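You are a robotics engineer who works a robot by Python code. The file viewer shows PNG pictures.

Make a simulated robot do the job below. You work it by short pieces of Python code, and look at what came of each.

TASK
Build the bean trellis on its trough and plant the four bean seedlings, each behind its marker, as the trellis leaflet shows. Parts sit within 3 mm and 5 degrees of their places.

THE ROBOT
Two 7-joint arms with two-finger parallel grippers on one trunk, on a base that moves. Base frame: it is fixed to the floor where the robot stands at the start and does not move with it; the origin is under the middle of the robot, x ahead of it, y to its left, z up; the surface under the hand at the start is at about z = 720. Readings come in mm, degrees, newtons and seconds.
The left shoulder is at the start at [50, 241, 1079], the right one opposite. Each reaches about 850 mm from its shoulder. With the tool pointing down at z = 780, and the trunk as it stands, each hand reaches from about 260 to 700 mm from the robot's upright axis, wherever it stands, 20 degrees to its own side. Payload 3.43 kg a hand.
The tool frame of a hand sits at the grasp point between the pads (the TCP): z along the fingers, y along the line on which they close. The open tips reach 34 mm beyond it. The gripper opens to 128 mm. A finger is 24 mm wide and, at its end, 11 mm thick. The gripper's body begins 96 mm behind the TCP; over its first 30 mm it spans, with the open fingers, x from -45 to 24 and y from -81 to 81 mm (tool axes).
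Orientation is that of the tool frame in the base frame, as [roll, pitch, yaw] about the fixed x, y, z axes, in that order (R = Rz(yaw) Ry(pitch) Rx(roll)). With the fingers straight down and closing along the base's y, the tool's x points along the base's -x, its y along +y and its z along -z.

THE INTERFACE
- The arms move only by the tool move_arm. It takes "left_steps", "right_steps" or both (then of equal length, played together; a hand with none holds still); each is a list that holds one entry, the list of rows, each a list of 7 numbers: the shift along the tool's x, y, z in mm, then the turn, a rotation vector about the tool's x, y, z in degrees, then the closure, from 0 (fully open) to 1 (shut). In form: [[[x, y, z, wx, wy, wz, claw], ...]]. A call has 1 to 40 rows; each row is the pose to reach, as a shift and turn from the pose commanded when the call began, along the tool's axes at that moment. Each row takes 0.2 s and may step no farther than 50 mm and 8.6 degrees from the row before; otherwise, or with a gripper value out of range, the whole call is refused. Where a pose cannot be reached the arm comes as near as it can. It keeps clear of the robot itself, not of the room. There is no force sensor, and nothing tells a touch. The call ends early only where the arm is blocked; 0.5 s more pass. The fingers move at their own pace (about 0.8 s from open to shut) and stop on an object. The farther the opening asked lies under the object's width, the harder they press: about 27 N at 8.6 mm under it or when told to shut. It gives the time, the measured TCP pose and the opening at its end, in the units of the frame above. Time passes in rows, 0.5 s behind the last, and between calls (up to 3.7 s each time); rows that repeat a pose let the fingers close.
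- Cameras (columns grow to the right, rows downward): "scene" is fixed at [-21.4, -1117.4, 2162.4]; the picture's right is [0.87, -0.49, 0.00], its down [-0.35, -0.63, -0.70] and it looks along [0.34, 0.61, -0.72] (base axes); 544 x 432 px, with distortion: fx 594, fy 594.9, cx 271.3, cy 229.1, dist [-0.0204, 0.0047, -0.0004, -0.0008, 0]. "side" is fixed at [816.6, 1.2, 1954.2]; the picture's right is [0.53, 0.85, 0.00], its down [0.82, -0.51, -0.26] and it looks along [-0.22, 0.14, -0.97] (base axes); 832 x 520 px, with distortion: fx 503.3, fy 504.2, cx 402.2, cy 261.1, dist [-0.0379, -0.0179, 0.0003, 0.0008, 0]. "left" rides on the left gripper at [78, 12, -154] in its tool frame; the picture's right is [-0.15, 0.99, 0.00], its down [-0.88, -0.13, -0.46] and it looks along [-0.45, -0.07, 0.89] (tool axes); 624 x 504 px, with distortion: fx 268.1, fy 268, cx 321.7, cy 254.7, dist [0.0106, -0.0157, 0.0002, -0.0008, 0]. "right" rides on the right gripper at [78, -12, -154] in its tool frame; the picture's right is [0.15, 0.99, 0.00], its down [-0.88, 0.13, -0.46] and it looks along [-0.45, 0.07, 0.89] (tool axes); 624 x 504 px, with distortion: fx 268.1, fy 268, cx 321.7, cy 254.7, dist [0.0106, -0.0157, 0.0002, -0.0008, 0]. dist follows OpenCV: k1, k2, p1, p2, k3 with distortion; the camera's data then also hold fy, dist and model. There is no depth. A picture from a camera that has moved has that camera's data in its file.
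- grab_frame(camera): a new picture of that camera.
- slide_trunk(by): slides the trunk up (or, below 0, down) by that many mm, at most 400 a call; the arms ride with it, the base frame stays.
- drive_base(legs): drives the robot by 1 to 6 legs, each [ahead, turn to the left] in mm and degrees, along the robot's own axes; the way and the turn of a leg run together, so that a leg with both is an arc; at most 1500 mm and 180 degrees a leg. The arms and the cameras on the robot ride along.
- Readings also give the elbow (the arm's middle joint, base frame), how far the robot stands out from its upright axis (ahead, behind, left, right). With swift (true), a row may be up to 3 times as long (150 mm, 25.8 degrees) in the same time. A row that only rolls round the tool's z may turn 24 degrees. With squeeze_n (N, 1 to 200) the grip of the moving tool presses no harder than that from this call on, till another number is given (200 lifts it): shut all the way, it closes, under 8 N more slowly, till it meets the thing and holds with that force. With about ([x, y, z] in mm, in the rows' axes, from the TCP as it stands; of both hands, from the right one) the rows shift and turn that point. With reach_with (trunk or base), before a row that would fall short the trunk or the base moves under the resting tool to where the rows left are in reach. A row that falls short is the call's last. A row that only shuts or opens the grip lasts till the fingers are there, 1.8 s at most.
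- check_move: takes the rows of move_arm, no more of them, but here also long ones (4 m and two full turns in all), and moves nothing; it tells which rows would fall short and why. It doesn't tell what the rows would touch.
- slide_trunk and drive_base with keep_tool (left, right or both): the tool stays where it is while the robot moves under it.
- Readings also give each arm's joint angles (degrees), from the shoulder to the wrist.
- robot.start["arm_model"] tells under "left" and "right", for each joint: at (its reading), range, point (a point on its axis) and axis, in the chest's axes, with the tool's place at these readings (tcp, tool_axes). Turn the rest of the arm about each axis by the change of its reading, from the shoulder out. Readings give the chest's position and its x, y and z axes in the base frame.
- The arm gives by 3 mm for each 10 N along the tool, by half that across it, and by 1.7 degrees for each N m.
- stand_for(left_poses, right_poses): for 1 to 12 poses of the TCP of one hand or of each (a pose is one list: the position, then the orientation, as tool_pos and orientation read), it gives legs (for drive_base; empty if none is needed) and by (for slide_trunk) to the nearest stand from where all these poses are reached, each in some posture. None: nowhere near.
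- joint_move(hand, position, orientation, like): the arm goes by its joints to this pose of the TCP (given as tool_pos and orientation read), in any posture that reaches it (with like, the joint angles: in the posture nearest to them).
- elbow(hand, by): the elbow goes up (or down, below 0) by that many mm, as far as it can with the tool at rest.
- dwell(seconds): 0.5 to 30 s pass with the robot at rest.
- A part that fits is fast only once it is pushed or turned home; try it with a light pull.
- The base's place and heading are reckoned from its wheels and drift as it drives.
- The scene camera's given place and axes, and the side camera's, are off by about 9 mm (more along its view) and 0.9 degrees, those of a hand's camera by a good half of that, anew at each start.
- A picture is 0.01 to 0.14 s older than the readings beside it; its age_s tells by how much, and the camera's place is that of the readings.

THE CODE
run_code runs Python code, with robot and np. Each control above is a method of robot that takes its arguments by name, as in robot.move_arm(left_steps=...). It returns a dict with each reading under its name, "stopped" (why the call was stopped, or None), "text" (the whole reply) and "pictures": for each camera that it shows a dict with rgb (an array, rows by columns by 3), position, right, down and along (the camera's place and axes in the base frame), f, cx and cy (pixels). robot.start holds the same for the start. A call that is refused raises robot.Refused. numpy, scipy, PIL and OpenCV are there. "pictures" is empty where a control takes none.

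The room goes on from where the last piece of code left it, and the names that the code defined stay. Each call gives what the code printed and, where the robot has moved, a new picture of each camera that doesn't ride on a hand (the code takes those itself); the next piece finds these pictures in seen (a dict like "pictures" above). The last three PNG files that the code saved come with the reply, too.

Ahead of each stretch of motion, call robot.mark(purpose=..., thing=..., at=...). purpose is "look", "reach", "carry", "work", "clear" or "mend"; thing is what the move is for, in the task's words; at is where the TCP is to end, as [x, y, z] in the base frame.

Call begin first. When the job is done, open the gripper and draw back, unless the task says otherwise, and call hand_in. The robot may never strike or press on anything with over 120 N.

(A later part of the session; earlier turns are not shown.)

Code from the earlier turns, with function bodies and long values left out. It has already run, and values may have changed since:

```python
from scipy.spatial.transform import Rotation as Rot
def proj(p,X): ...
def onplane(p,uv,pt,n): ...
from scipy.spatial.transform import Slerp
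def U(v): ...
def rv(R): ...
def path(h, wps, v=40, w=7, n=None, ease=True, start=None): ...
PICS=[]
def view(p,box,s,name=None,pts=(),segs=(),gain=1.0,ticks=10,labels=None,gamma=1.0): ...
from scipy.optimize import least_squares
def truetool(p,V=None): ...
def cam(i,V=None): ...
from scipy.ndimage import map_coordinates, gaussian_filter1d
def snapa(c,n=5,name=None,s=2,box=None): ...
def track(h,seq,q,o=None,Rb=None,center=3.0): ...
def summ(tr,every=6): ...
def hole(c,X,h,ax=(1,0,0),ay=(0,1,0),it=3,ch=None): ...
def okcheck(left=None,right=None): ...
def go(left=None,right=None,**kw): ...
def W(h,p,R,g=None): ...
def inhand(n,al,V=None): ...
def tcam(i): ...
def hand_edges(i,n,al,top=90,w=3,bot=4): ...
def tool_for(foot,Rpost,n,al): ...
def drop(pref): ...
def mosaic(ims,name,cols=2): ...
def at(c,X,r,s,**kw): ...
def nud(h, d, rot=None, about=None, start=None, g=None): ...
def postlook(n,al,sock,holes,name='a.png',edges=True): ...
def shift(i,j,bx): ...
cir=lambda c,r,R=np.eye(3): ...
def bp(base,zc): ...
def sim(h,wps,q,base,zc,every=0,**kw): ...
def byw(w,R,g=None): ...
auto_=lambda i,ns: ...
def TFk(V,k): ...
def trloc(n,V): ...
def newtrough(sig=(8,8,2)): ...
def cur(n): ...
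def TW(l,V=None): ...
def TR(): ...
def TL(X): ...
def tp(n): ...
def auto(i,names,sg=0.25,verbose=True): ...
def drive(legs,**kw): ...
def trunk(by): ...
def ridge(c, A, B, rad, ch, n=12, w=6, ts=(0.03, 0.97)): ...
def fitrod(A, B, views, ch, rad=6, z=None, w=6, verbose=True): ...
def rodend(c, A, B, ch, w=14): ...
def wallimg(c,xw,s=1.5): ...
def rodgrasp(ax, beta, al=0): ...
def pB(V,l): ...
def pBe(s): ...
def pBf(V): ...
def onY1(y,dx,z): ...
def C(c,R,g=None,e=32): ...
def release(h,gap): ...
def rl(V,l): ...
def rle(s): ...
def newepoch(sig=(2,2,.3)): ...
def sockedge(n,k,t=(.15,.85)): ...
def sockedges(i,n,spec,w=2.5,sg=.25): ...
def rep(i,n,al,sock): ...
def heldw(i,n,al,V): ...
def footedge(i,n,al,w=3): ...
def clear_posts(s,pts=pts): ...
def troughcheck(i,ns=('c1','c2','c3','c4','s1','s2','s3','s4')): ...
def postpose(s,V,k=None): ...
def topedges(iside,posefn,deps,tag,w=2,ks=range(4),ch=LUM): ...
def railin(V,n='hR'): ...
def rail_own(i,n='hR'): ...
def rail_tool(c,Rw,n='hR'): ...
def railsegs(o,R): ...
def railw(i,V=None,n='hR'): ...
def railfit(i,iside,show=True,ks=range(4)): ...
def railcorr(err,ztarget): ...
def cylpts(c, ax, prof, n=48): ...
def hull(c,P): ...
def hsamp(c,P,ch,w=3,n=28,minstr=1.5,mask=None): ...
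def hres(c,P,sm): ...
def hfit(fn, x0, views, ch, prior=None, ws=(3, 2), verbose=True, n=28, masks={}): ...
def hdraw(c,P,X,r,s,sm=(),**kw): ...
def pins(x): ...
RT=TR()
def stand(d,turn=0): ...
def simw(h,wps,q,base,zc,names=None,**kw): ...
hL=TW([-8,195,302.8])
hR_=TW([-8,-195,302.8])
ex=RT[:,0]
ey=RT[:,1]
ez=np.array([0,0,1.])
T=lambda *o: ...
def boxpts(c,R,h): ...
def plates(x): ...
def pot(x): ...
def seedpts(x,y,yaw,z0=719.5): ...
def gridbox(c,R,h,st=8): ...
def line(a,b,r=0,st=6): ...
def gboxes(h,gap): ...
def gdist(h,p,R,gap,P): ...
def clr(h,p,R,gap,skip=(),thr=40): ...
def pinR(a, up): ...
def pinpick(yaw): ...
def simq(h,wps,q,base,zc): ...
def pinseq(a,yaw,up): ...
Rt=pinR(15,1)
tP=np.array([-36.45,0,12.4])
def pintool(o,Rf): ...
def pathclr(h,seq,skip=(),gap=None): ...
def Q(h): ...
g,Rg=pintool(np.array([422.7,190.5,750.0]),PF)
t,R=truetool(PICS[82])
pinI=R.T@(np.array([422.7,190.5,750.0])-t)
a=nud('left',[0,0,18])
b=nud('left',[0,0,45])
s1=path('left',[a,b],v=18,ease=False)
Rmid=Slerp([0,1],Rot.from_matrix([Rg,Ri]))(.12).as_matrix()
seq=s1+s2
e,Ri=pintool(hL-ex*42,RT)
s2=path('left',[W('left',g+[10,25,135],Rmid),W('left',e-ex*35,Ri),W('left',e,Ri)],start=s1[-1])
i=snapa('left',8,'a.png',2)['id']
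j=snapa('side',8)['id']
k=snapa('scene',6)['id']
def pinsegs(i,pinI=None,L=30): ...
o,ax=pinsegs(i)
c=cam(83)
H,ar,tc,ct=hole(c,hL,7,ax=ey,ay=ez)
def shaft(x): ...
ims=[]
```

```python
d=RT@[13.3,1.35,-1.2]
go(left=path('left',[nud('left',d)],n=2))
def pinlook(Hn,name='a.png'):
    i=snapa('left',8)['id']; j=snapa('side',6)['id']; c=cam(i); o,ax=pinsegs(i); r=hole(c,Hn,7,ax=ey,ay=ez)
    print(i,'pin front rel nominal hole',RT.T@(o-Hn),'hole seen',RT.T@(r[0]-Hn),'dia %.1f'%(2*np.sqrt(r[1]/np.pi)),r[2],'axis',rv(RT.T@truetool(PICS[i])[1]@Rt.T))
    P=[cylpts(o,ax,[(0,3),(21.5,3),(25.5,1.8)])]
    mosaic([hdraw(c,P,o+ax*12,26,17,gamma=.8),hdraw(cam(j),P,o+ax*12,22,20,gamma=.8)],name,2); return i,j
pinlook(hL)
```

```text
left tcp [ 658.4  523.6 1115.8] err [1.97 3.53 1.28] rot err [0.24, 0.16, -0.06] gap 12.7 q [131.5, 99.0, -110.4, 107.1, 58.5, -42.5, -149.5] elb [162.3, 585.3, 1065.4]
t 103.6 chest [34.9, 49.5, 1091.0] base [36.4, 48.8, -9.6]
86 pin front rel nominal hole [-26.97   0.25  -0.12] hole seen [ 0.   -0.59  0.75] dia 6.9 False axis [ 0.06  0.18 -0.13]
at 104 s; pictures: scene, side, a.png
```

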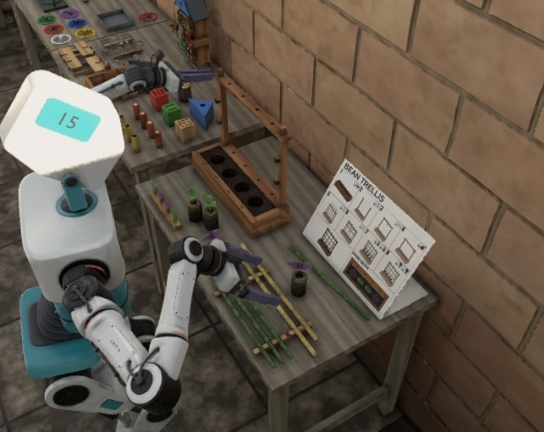

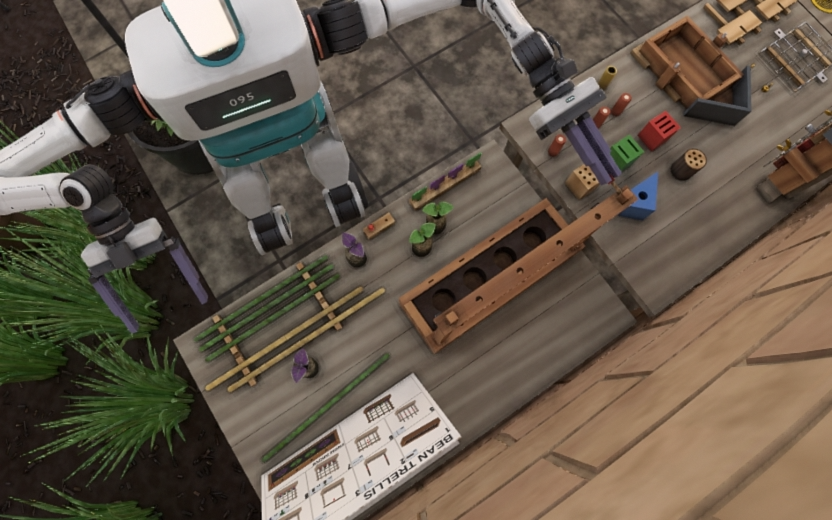

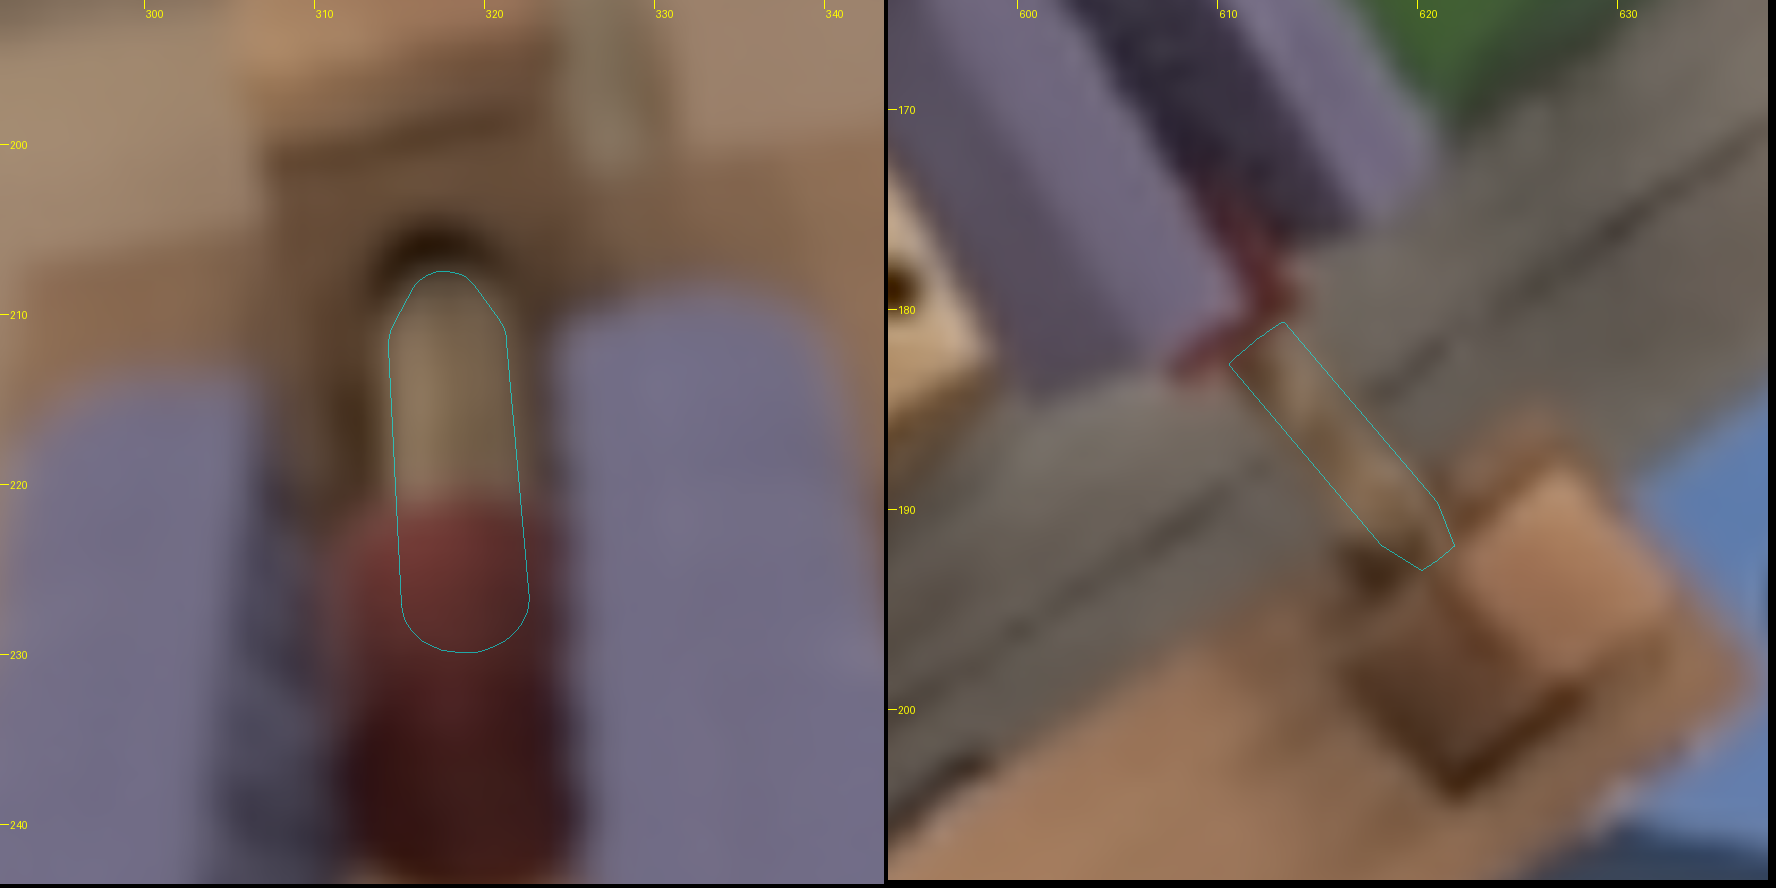

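```python
c=cam(86); o,ax=pinsegs(86); F=o+ax*((hL-o)@ex); Hs=onplane(c,np.array([317.1,207.4]),hL,ex); print('hole rel pin axis',RT.T@(Hs-F))
go(left=path('left',[nud('left',RT@[1.5,0.25,0.35]),nud('left',RT@[14,0.25,0.35])],n=5,ease=False))
i,j=pinlook(hL)
def shifts(a,b,boxes): print([np.round(shift(a,b,x),2).tolist() if not isinstance(shift(a,b,x),tuple) else shift(a,b,x) for x in boxes])
print(shift(84,j,(618,196,640,212)), shift(86,i,(310,222,328,246)))
```

```text
hole rel pin axis [0.   0.28 1.03]
left tcp [ 671.3  523.8 1115. ] err [0.89 2.85 0.13] rot err [0.25, -0.04, -0.06] gap 12.7 q [130.5, 96.6, -111.0, 104.4, 58.2, -40.5, -148.6] elb [168.0, 586.4, 1076.7]
t 104.9 chest [34.7, 49.4, 1091.0] base [36.3, 48.8, -9.6]
88 pin front rel nominal hole [-13.94   0.88   0.01] hole seen [0.   2.04 2.83] dia 10.6 True axis [ 0.09  0.02 -0.13]
(np.float64(1.5), np.float64(1.5), 0.93) (np.float64(0.0), np.float64(0.25), 0.99)
at 105 s; pictures: scene, side, a.png
```

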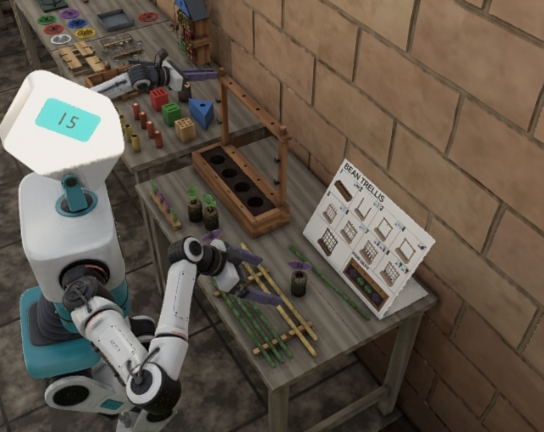

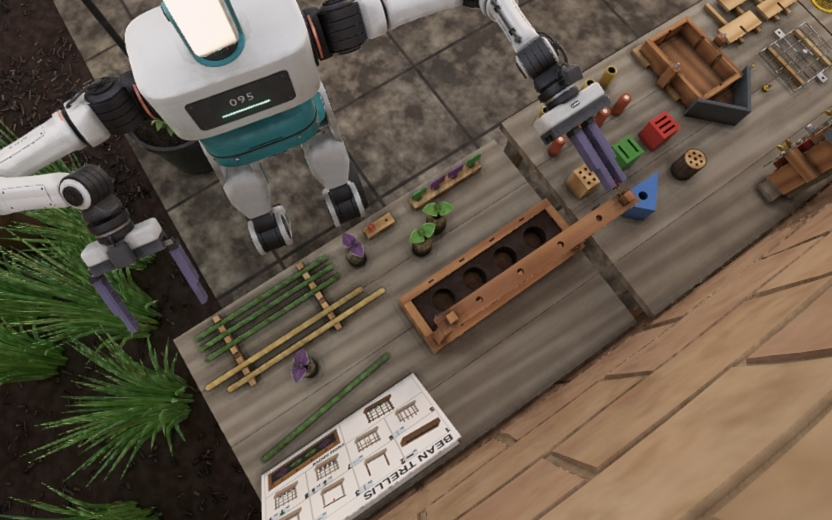

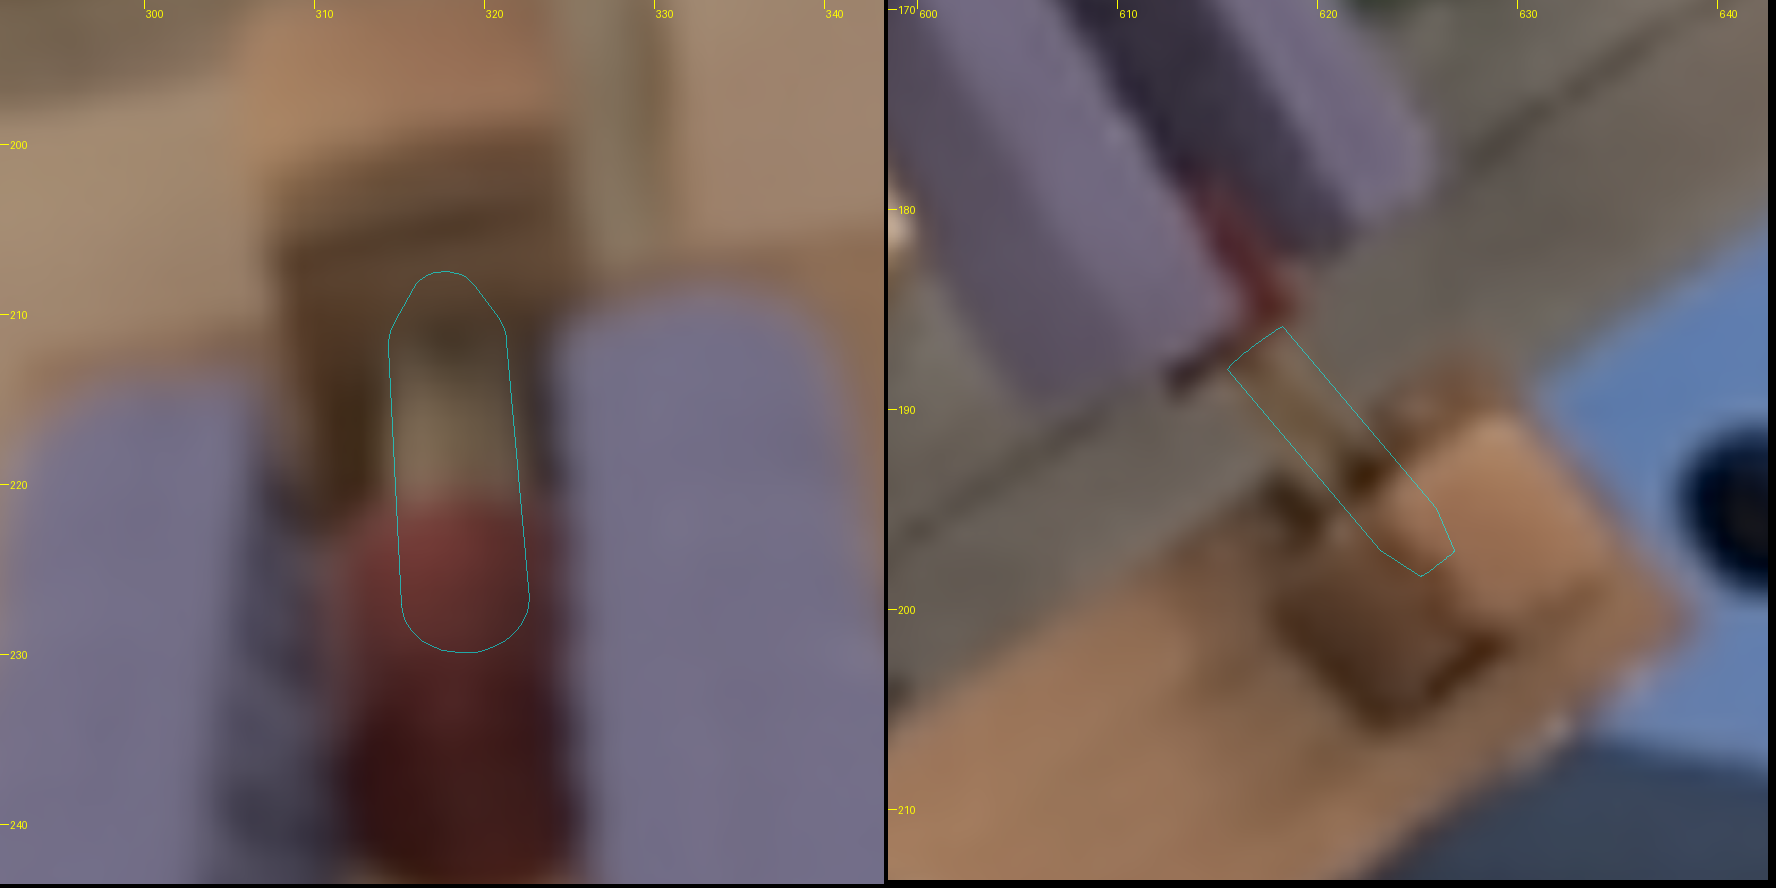

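```python
k=snapa('scene',8)['id']; r_=snapa('right',6)['id']; print(k,r_)
from scipy.ndimage import gaussian_filter
def flow(i,j,X,r=7):
    c=cam(i); u,v=proj(c,X); a=np.asarray(PICS[i]['rgb'],np.float32); b=np.asarray(PICS[j]['rgb'],np.float32)
    yy,xx=np.mgrid[-r:r+1,-r:r+1]; u=round(u); v=round(v)
    A=np.stack([gaussian_filter(a[...,k],.6)[v+yy,u+xx] for k in range(3)]); Bs=[gaussian_filter(b[...,k],.6) for k in range(3)]
    def res(d):
        B=np.stack([map_coordinates(x,[v+yy+d[1],u+xx+d[0]],order=3) for x in [y[max(0,0):] for y in Bs]]); return ((B-B.mean())/B.std()-(A-A.mean())/A.std()).ravel()
    Bs=[x[v-r-12:v+r+13,u-r-12:u+r+13] for x in Bs]; u=v=r+12
    d0=min([(p,q) for p in(-4,-2,0,2,4) for q in(-4,-2,0,2,4)],key=lambda d:(res(d)**2).sum())
    s=least_squares(res,np.array(d0,float)+.01,diff_step=None,x_scale=1); return s.x.round(2),round(float(np.sqrt((s.fun**2).mean())),2)
PT={'s1':TW([-120,-135,0]),'s4':TW([-120,135,0]),'FL':TW([-128,218,0]),'FR':TW([-128,-218,0]),'BR':TW([20,-218,0]),'tenR':TW([0,-195,310]),'r1':TW([0,-135,291.5]),'r2':TW([0,-45,291.5]),'r3':TW([0,45,291.5]),'r4':TW([0,135,291.5])}
for n,X in PT.items(): print(n,'side',flow(84,89,X,5),'scene',flow(85,k,X,5),' px per mm x',(proj(cam(84),X+ex)-proj(cam(84),X)).round(2),'z',(proj(cam(85),X+ez)-proj(cam(85),X)).round(2))
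print('right cam tenR',flow(78,r_,hR_,9),flow(78,r_,TW([-130,-220,0]),9))
```

```text
90 91
s1 side (array([ 0.01, -0.02]), 0.02) scene (array([-0.01, -0.02]), 0.02)  px per mm x [0.25 0.34] z [-0.01 -0.22]
s4 side (array([ 0.07, -0.05]), 0.03) scene (array([-0.01, -0.02]), 0.02)  px per mm x [0.25 0.32] z [-0.02 -0.22]
FL side (array([ 0.04, -0.08]), 0.09) scene (array([-0.01,  0.02]), 0.03)  px per mm x [0.25 0.31] z [-0.02 -0.22]
FR side (array([ 0.02, -0.04]), 0.02) scene (array([-0.  ,  0.01]), 0.01)  px per mm x [0.24 0.35] z [-0.01 -0.22]
BR side (array([-0.06, -0.  ]), 0.06) scene (array([-0.02, -0.02]), 0.04)  px per mm x [0.26 0.37] z [ 0.01 -0.22]
tenR side (array([-0.01,  0.18]), 0.08) scene (array([0.14, 0.14]), 0.07)  px per mm x [0.35 0.49] z [ 0.01 -0.27]
r1 side (array([0.13, 0.18]), 0.11) scene (array([ 0.19, -0.18]), 0.08)  px per mm x [0.34 0.47] z [ 0.   -0.27]
r2 side (array([0.37, 0.37]), 0.19) scene (array([ 0.46, -0.21]), 0.12)  px per mm x [0.35 0.45] z [-0.   -0.27]
r3 side (array([1.03, 0.73]), 0.24) scene (array([ 0.69, -0.24]), 0.11)  px per mm x [0.35 0.44] z [-0.01 -0.26]
r4 side (array([1.35, 1.57]), 0.05) scene (array([ 0.92, -0.26]), 0.18)  px per mm x [0.35 0.43] z [-0.01 -0.26]
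Traceback (most recent call last):
  File "code102", line 14, in <module>
    print('right cam tenR',flow(78,r_,hR_,9),flow(78,r_,TW([-130,-220,0]),9))
                                             ~~~~^^^^^^^^^^^^^^^^^^^^^^^^^^^
  File "code102", line 6, in flow
    A=np.stack([gaussian_filter(a[...,k],.6)[v+yy,u+xx] for k in range(3)]); Bs=[gaussian_filter(b[...,k],.6) for k in range(3)]
                ~~~~~~~~~~~~~~~~~~~~~~~~~~~~^^^^^^^^^^^
IndexError: index 624 is out of bounds for axis 1 with size 624
at 105 s; pictures: none, as the robot has not moved
```

```python
def flows(i,j,names=('s4','FL','tenR','r4')):
    for n in names:
        X=PT[n]; d,q=flow(i,j,X,5); jx=proj(cam(i),X+ex)-proj(cam(i),X); print('  ',n,d,q,'mm along x %.1f'%(d@jx/(jx@jx)))
go(left=path('left',[nud('left',RT@[0.5,0,0.8]),nud('left',RT@[5,0,0.9])],n=3,ease=False))
i,j=pinlook(hL); flows(84,j); print(shift(86,i,(310,222,328,246)))
```

```text
left tcp [ 677.   525.9 1115.1] err [ 1.6   4.72 -0.67] rot err [0.19, 0.06, -0.15] gap 12.7 q [130.2, 95.6, -111.2, 103.2, 58.4, -40.0, -148.4] elb [172.1, 586.9, 1078.4]
t 105.8 chest [34.8, 49.5, 1091.0] base [36.4, 48.8, -9.6]
92 pin front rel nominal hole [-8.21  1.77  0.15] hole seen [0.   1.77 3.77] dia 11.1 True axis [ 0.01  0.11 -0.08]
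   s4 [ 0.09 -0.07] 0.03 mm along x 0.0
   FL [ 0.07 -0.07] 0.11 mm along x -0.0
   tenR [0.03 0.09] 0.07 mm along x 0.2
   r4 [1.34 1.4 ] 0.06 mm along x 3.5
(np.float64(0.0), np.float64(0.25), 0.98)
at 106 s; pictures: scene, side, a.png
```

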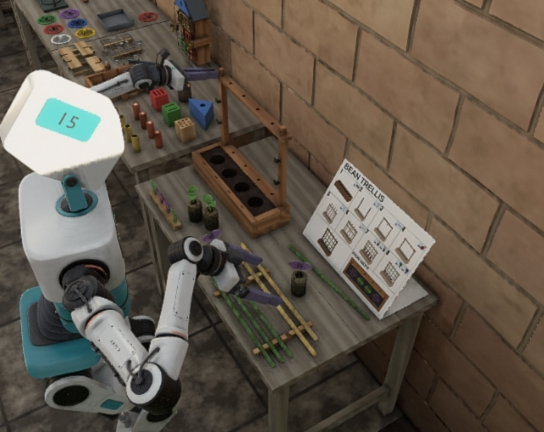

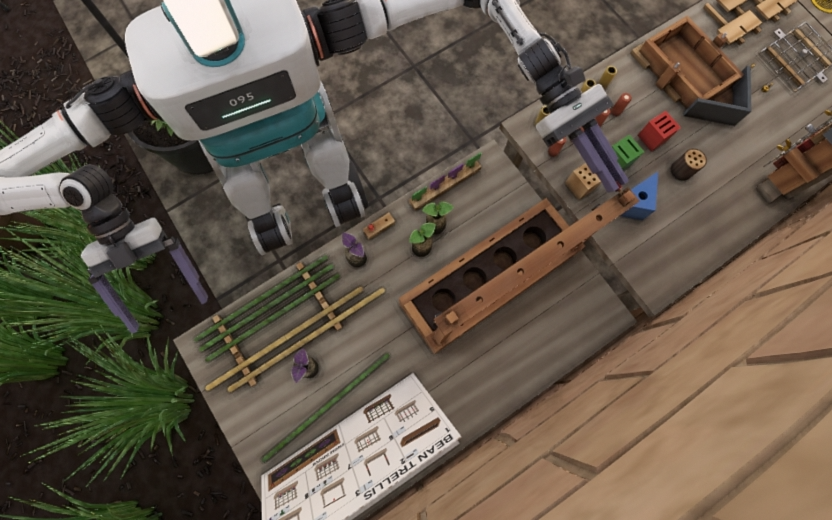

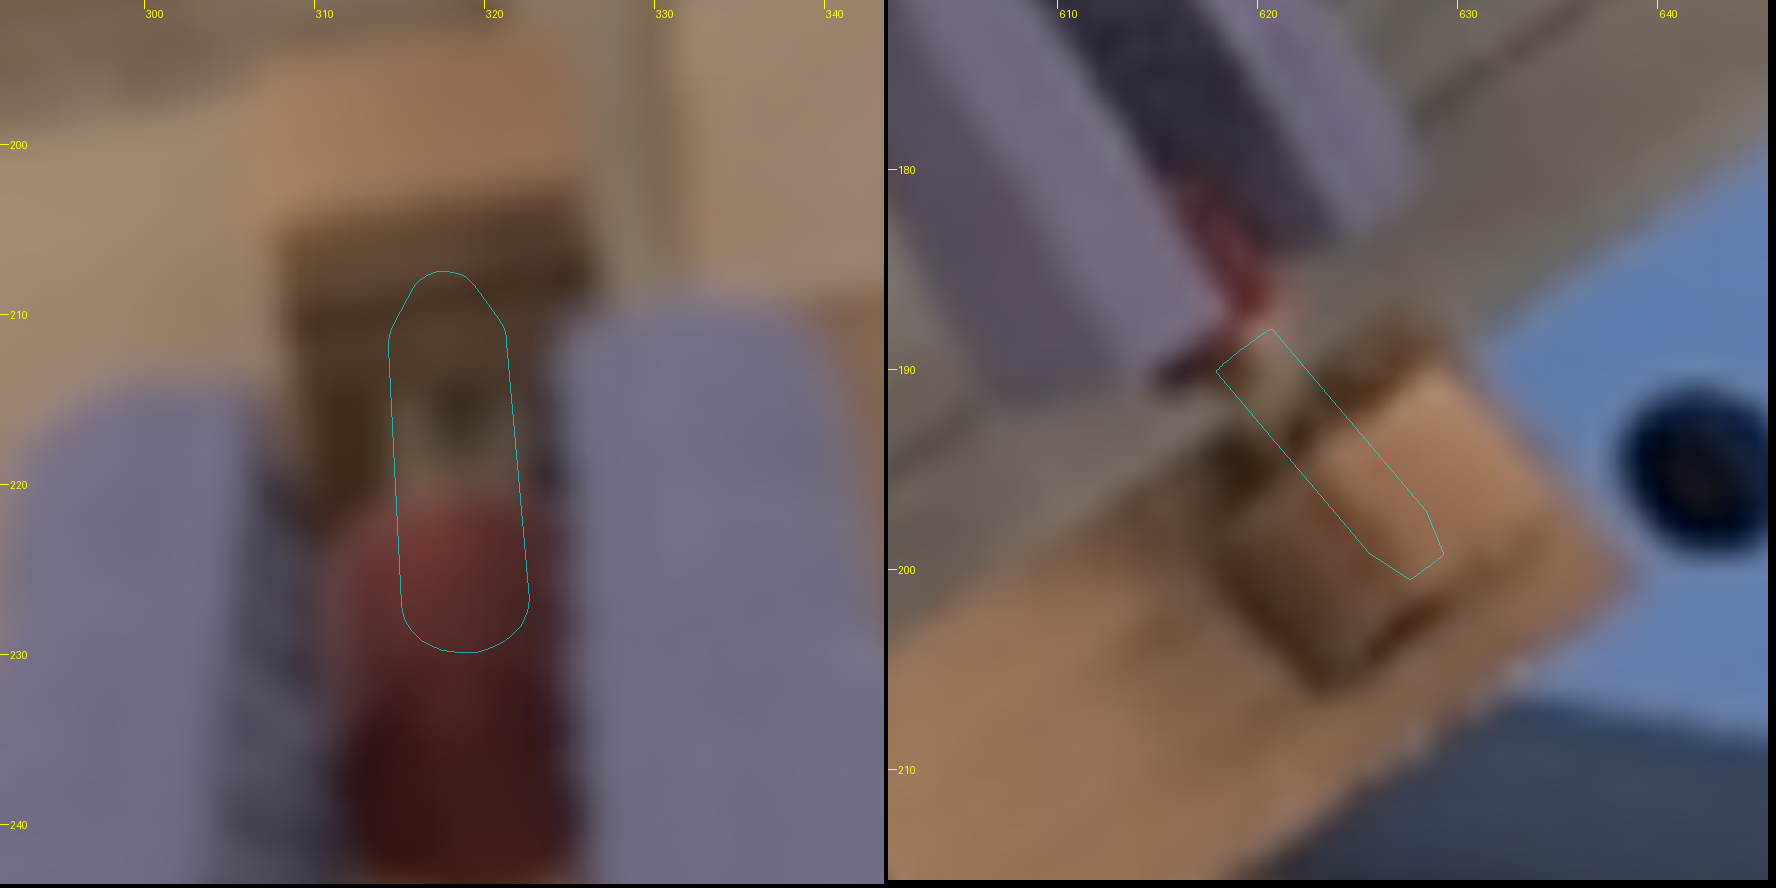

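```python
robot.mark(purpose='work',thing='red pin',at=(pintool(hL,RT)[0]+ex*4).tolist())
go(left=path('left',[nud('left',RT@[12.8,-.6,0.1])],n=4,ease=True))
i,j=pinlook(hL); flows(84,j); print(shift(86,i,(310,222,328,246)))
```

```text
left tcp [ 690.   524.8 1115.6] err [ 1.78  3.64 -0.27] rot err [0.25, 0.06, 0.04] gap 12.7 q [129.2, 93.3, -111.6, 100.8, 58.4, -38.6, -147.6] elb [184.9, 584.2, 1086.9]
t 106.8 chest [34.9, 49.5, 1091.0] base [36.4, 48.8, -9.6]
94 pin front rel nominal hole [3.9  0.25 0.11] hole seen [ 0.    2.12 -6.41] dia 11.6 True axis [ 0.07  0.16 -0.07]
   s4 [ 0.04 -0.03] 0.03 mm along x 0.0
   FL [-0.   -0.02] 0.06 mm along x -0.0
   tenR [0.02 0.07] 0.06 mm along x 0.1
   r4 [1.35 1.32] 0.07 mm along x 3.4
(np.float64(-0.25), np.float64(1.5), 0.91)
at 107 s; pictures: scene, side, a.png
```

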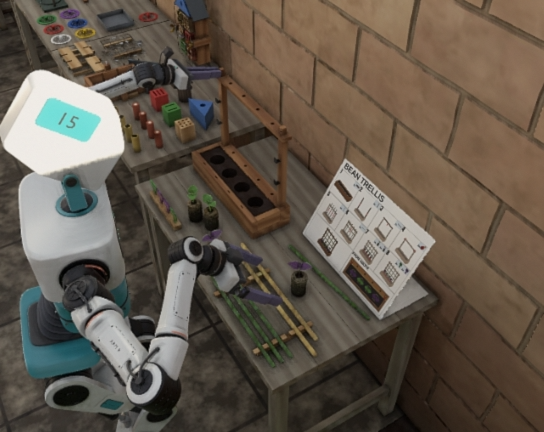

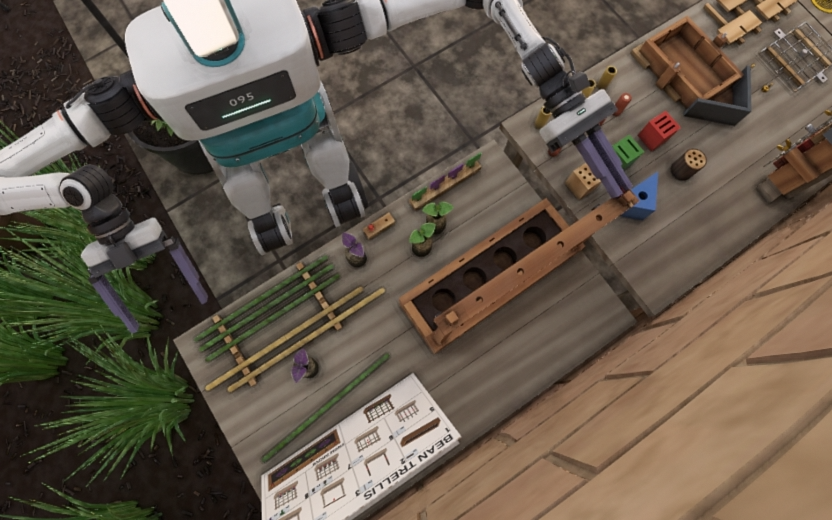

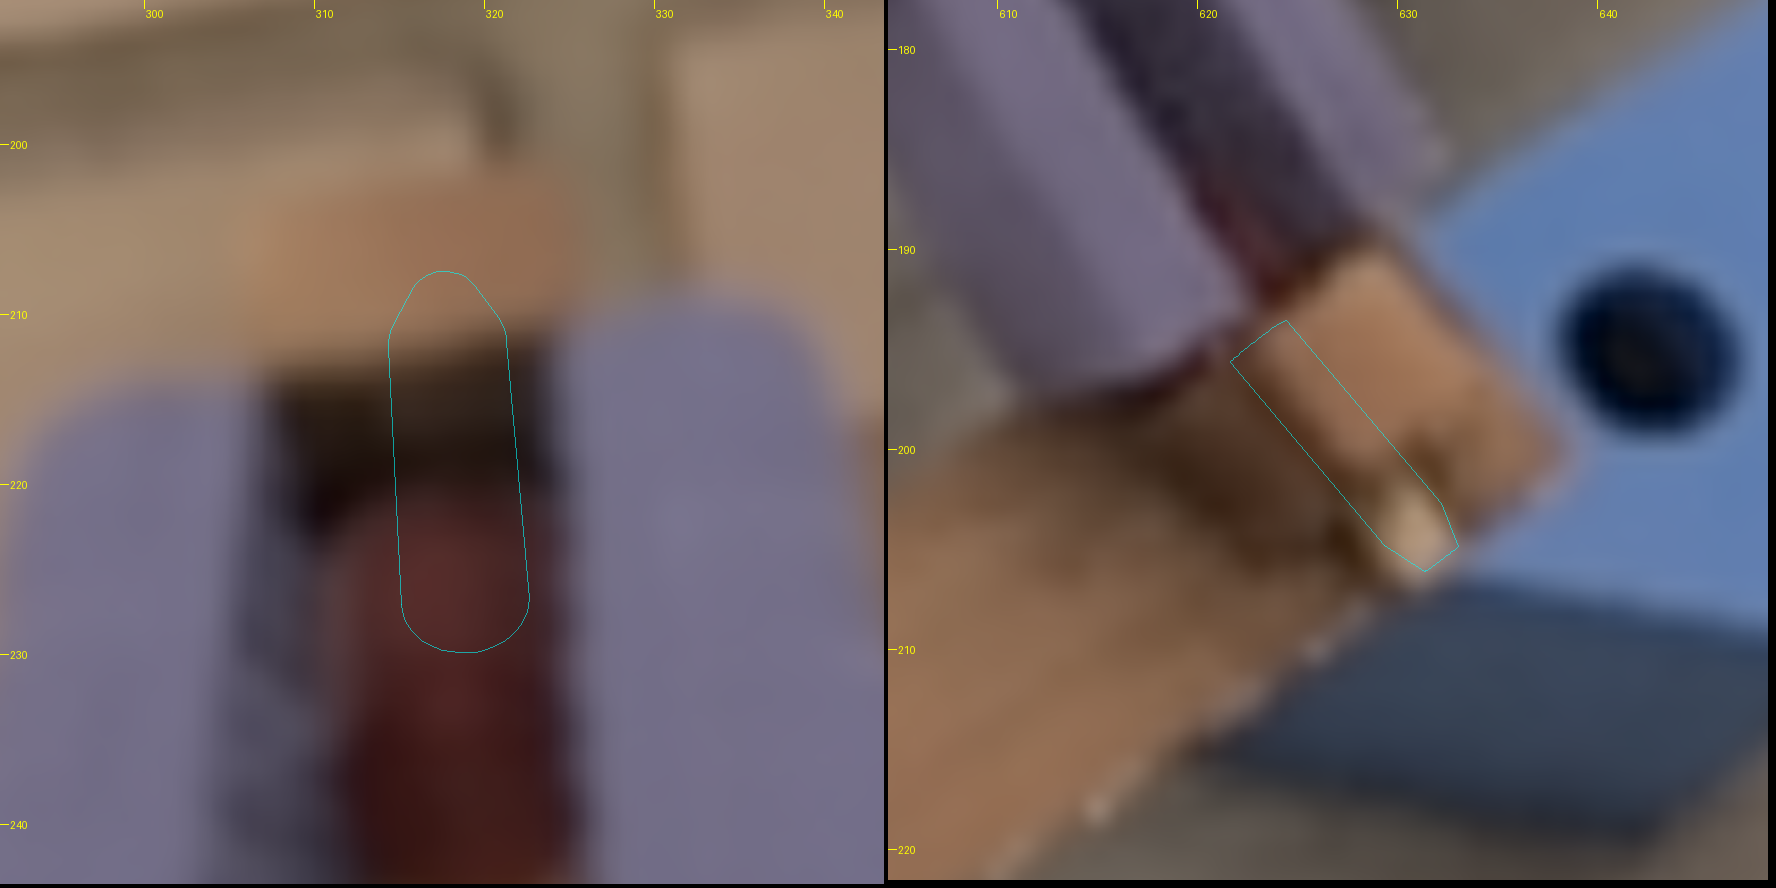

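```python
go(left=[nud('left',RT@[1.3,0,0])])
i,j=pinlook(hL,'b.png'); flows(84,j)
mosaic([view(cam(k),(302,195,336,255),12,gamma=.6) for k in (86,92,94,i)],'a.png',4)
```

```text
left tcp [ 688.6  525.2 1114.7] err [-0.91  3.98 -1.17] rot err [0.25, 0.06, 0.04] gap 12.7 q [129.2, 93.1, -111.7, 100.6, 58.5, -38.4, -147.7] elb [183.2, 586.9, 1087.0]
t 107.3 chest [34.7, 49.5, 1091.0] base [36.3, 48.8, -9.6]
96 pin front rel nominal hole [4.22 0.31 0.17] hole seen [-0.    2.29 -6.52] dia 11.6 True axis [ 0.07  0.14 -0.1 ]
   s4 [ 0.04 -0.03] 0.03 mm along x 0.0
   FL [-0.01 -0.02] 0.06 mm along x -0.1
   tenR [0.17 0.27] 0.1 mm along x 0.5
   r4 [1.68 1.48] 0.11 mm along x 4.0
at 107 s; pictures: scene, side, b.png, a.png
```

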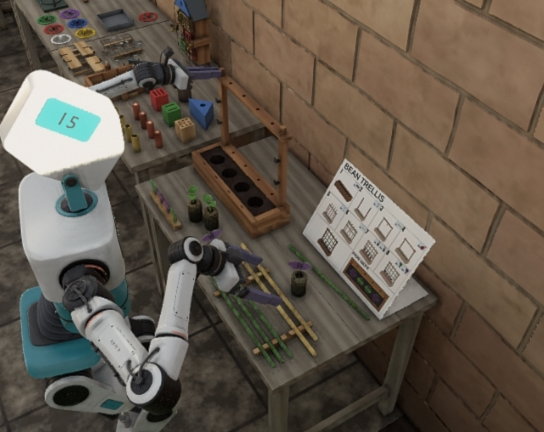

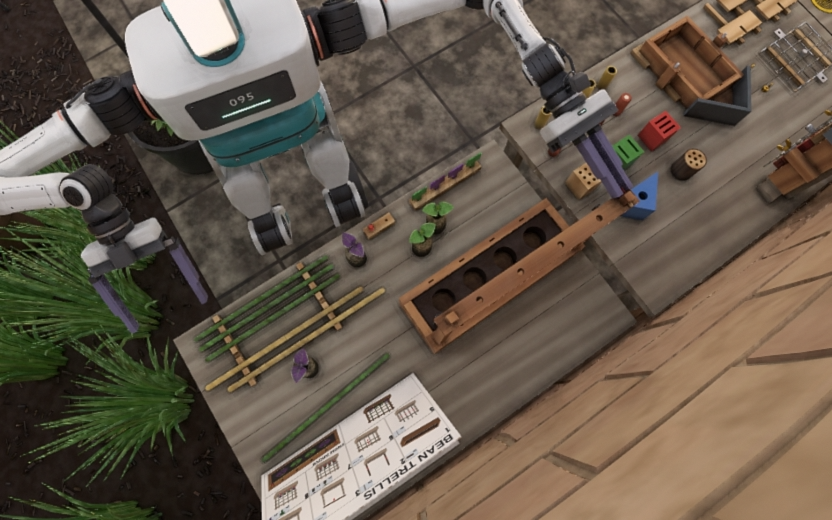

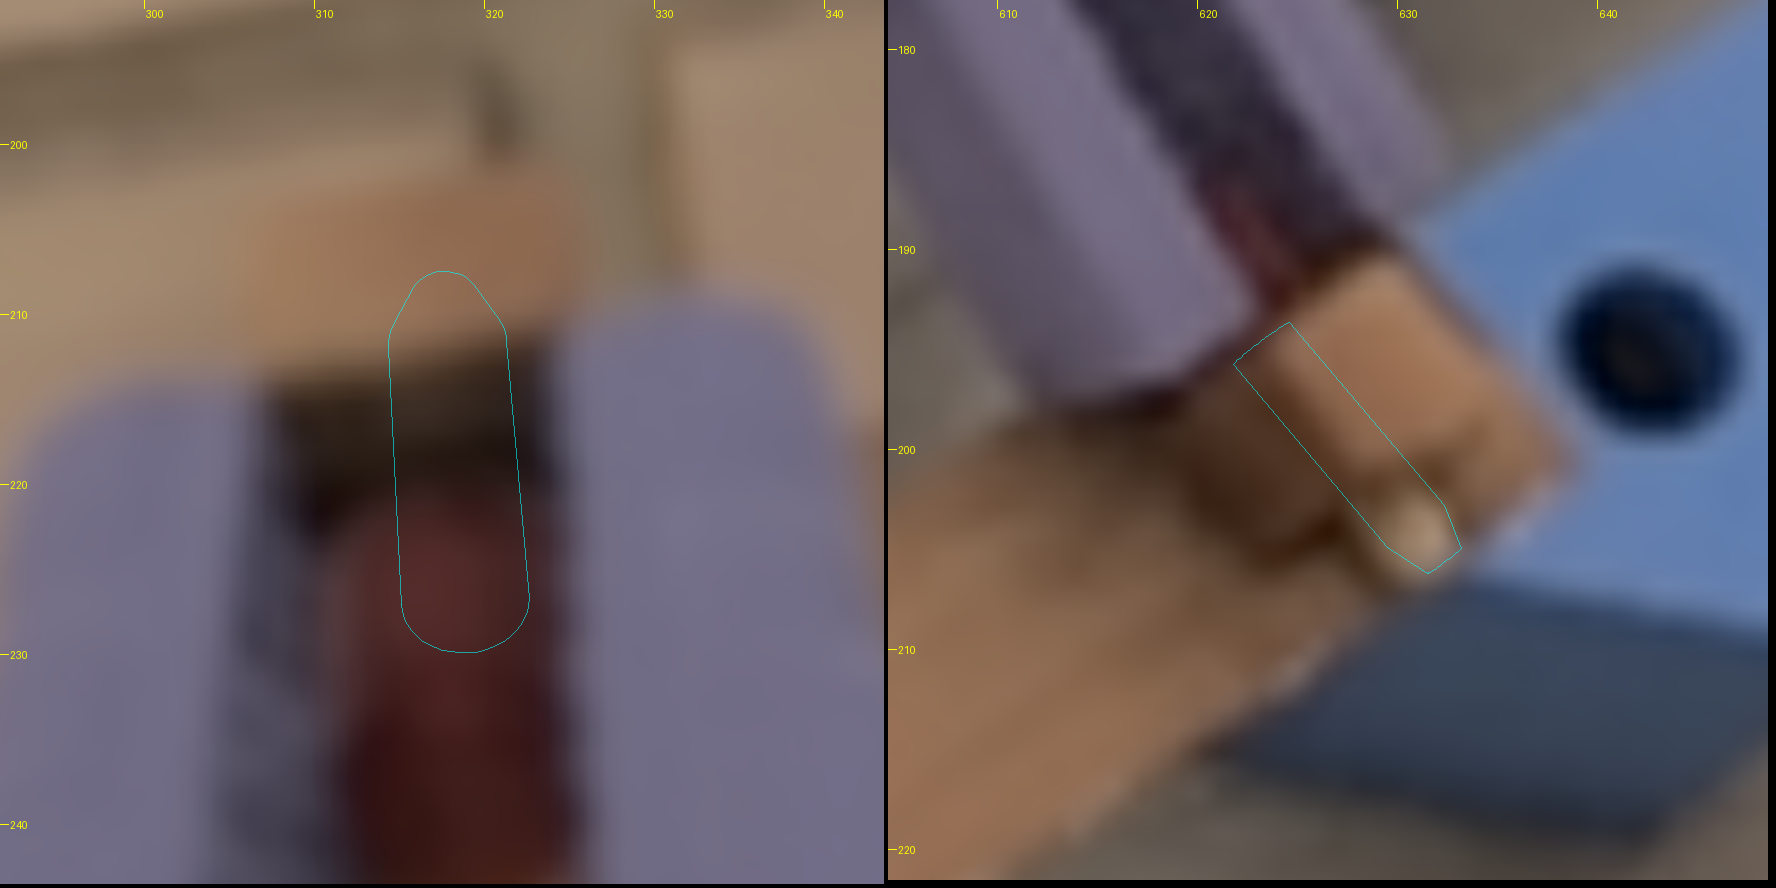

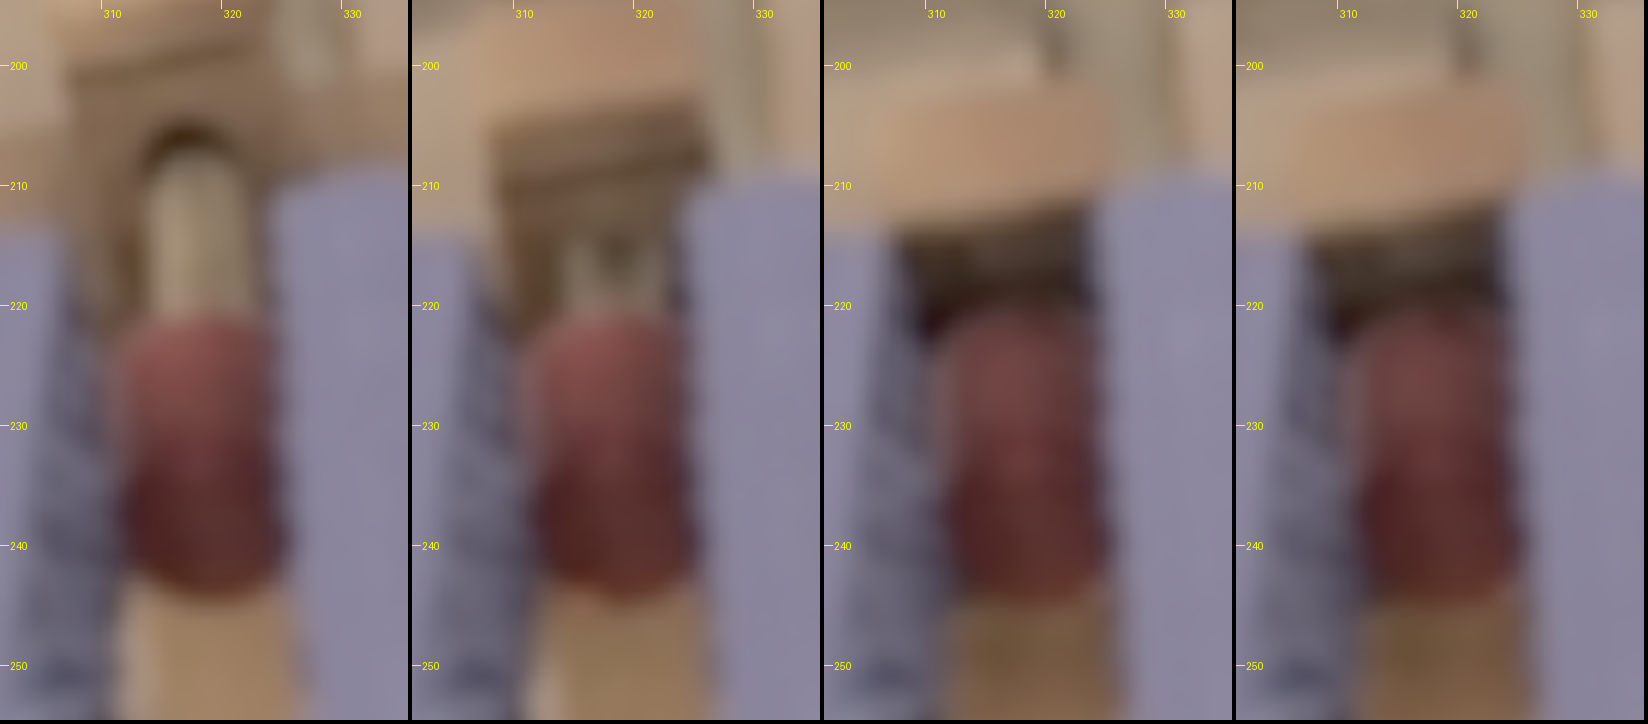

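```python
go(left=path('left',[nud('left',RT@[-5.2,-.3,0])],n=3))
i,j=pinlook(hL,'b.png'); flows(84,j)
mosaic([view(cam(k),(302,195,336,255),12,gamma=.6) for k in (92,96,i)],'a.png',4)
```

```text
left tcp [ 684.7  524.6 1115.1] err [ 0.37  3.92 -0.77] rot err [0.25, -0.04, -0.06] gap 12.7 q [129.2, 93.9, -111.3, 101.7, 58.1, -39.0, -147.6] elb [184.4, 584.9, 1083.5]
t 108.3 chest [34.8, 49.5, 1091.0] base [36.4, 48.8, -9.6]
98 pin front rel nominal hole [-0.27 -0.22 -0.17] hole seen [-0.    0.65  7.87] dia 10.6 True axis [ 0.15  0.07 -0.13]
   s4 [ 0.01 -0.01] 0.03 mm along x -0.0
   FL [-0.02 -0.05] 0.05 mm along x -0.1
   tenR [0.01 0.09] 0.08 mm along x 0.1
   r4 [ 0.13 -0.01] 0.06 mm along x 0.1
at 108 s; pictures: scene, side, b.png, a.png
```

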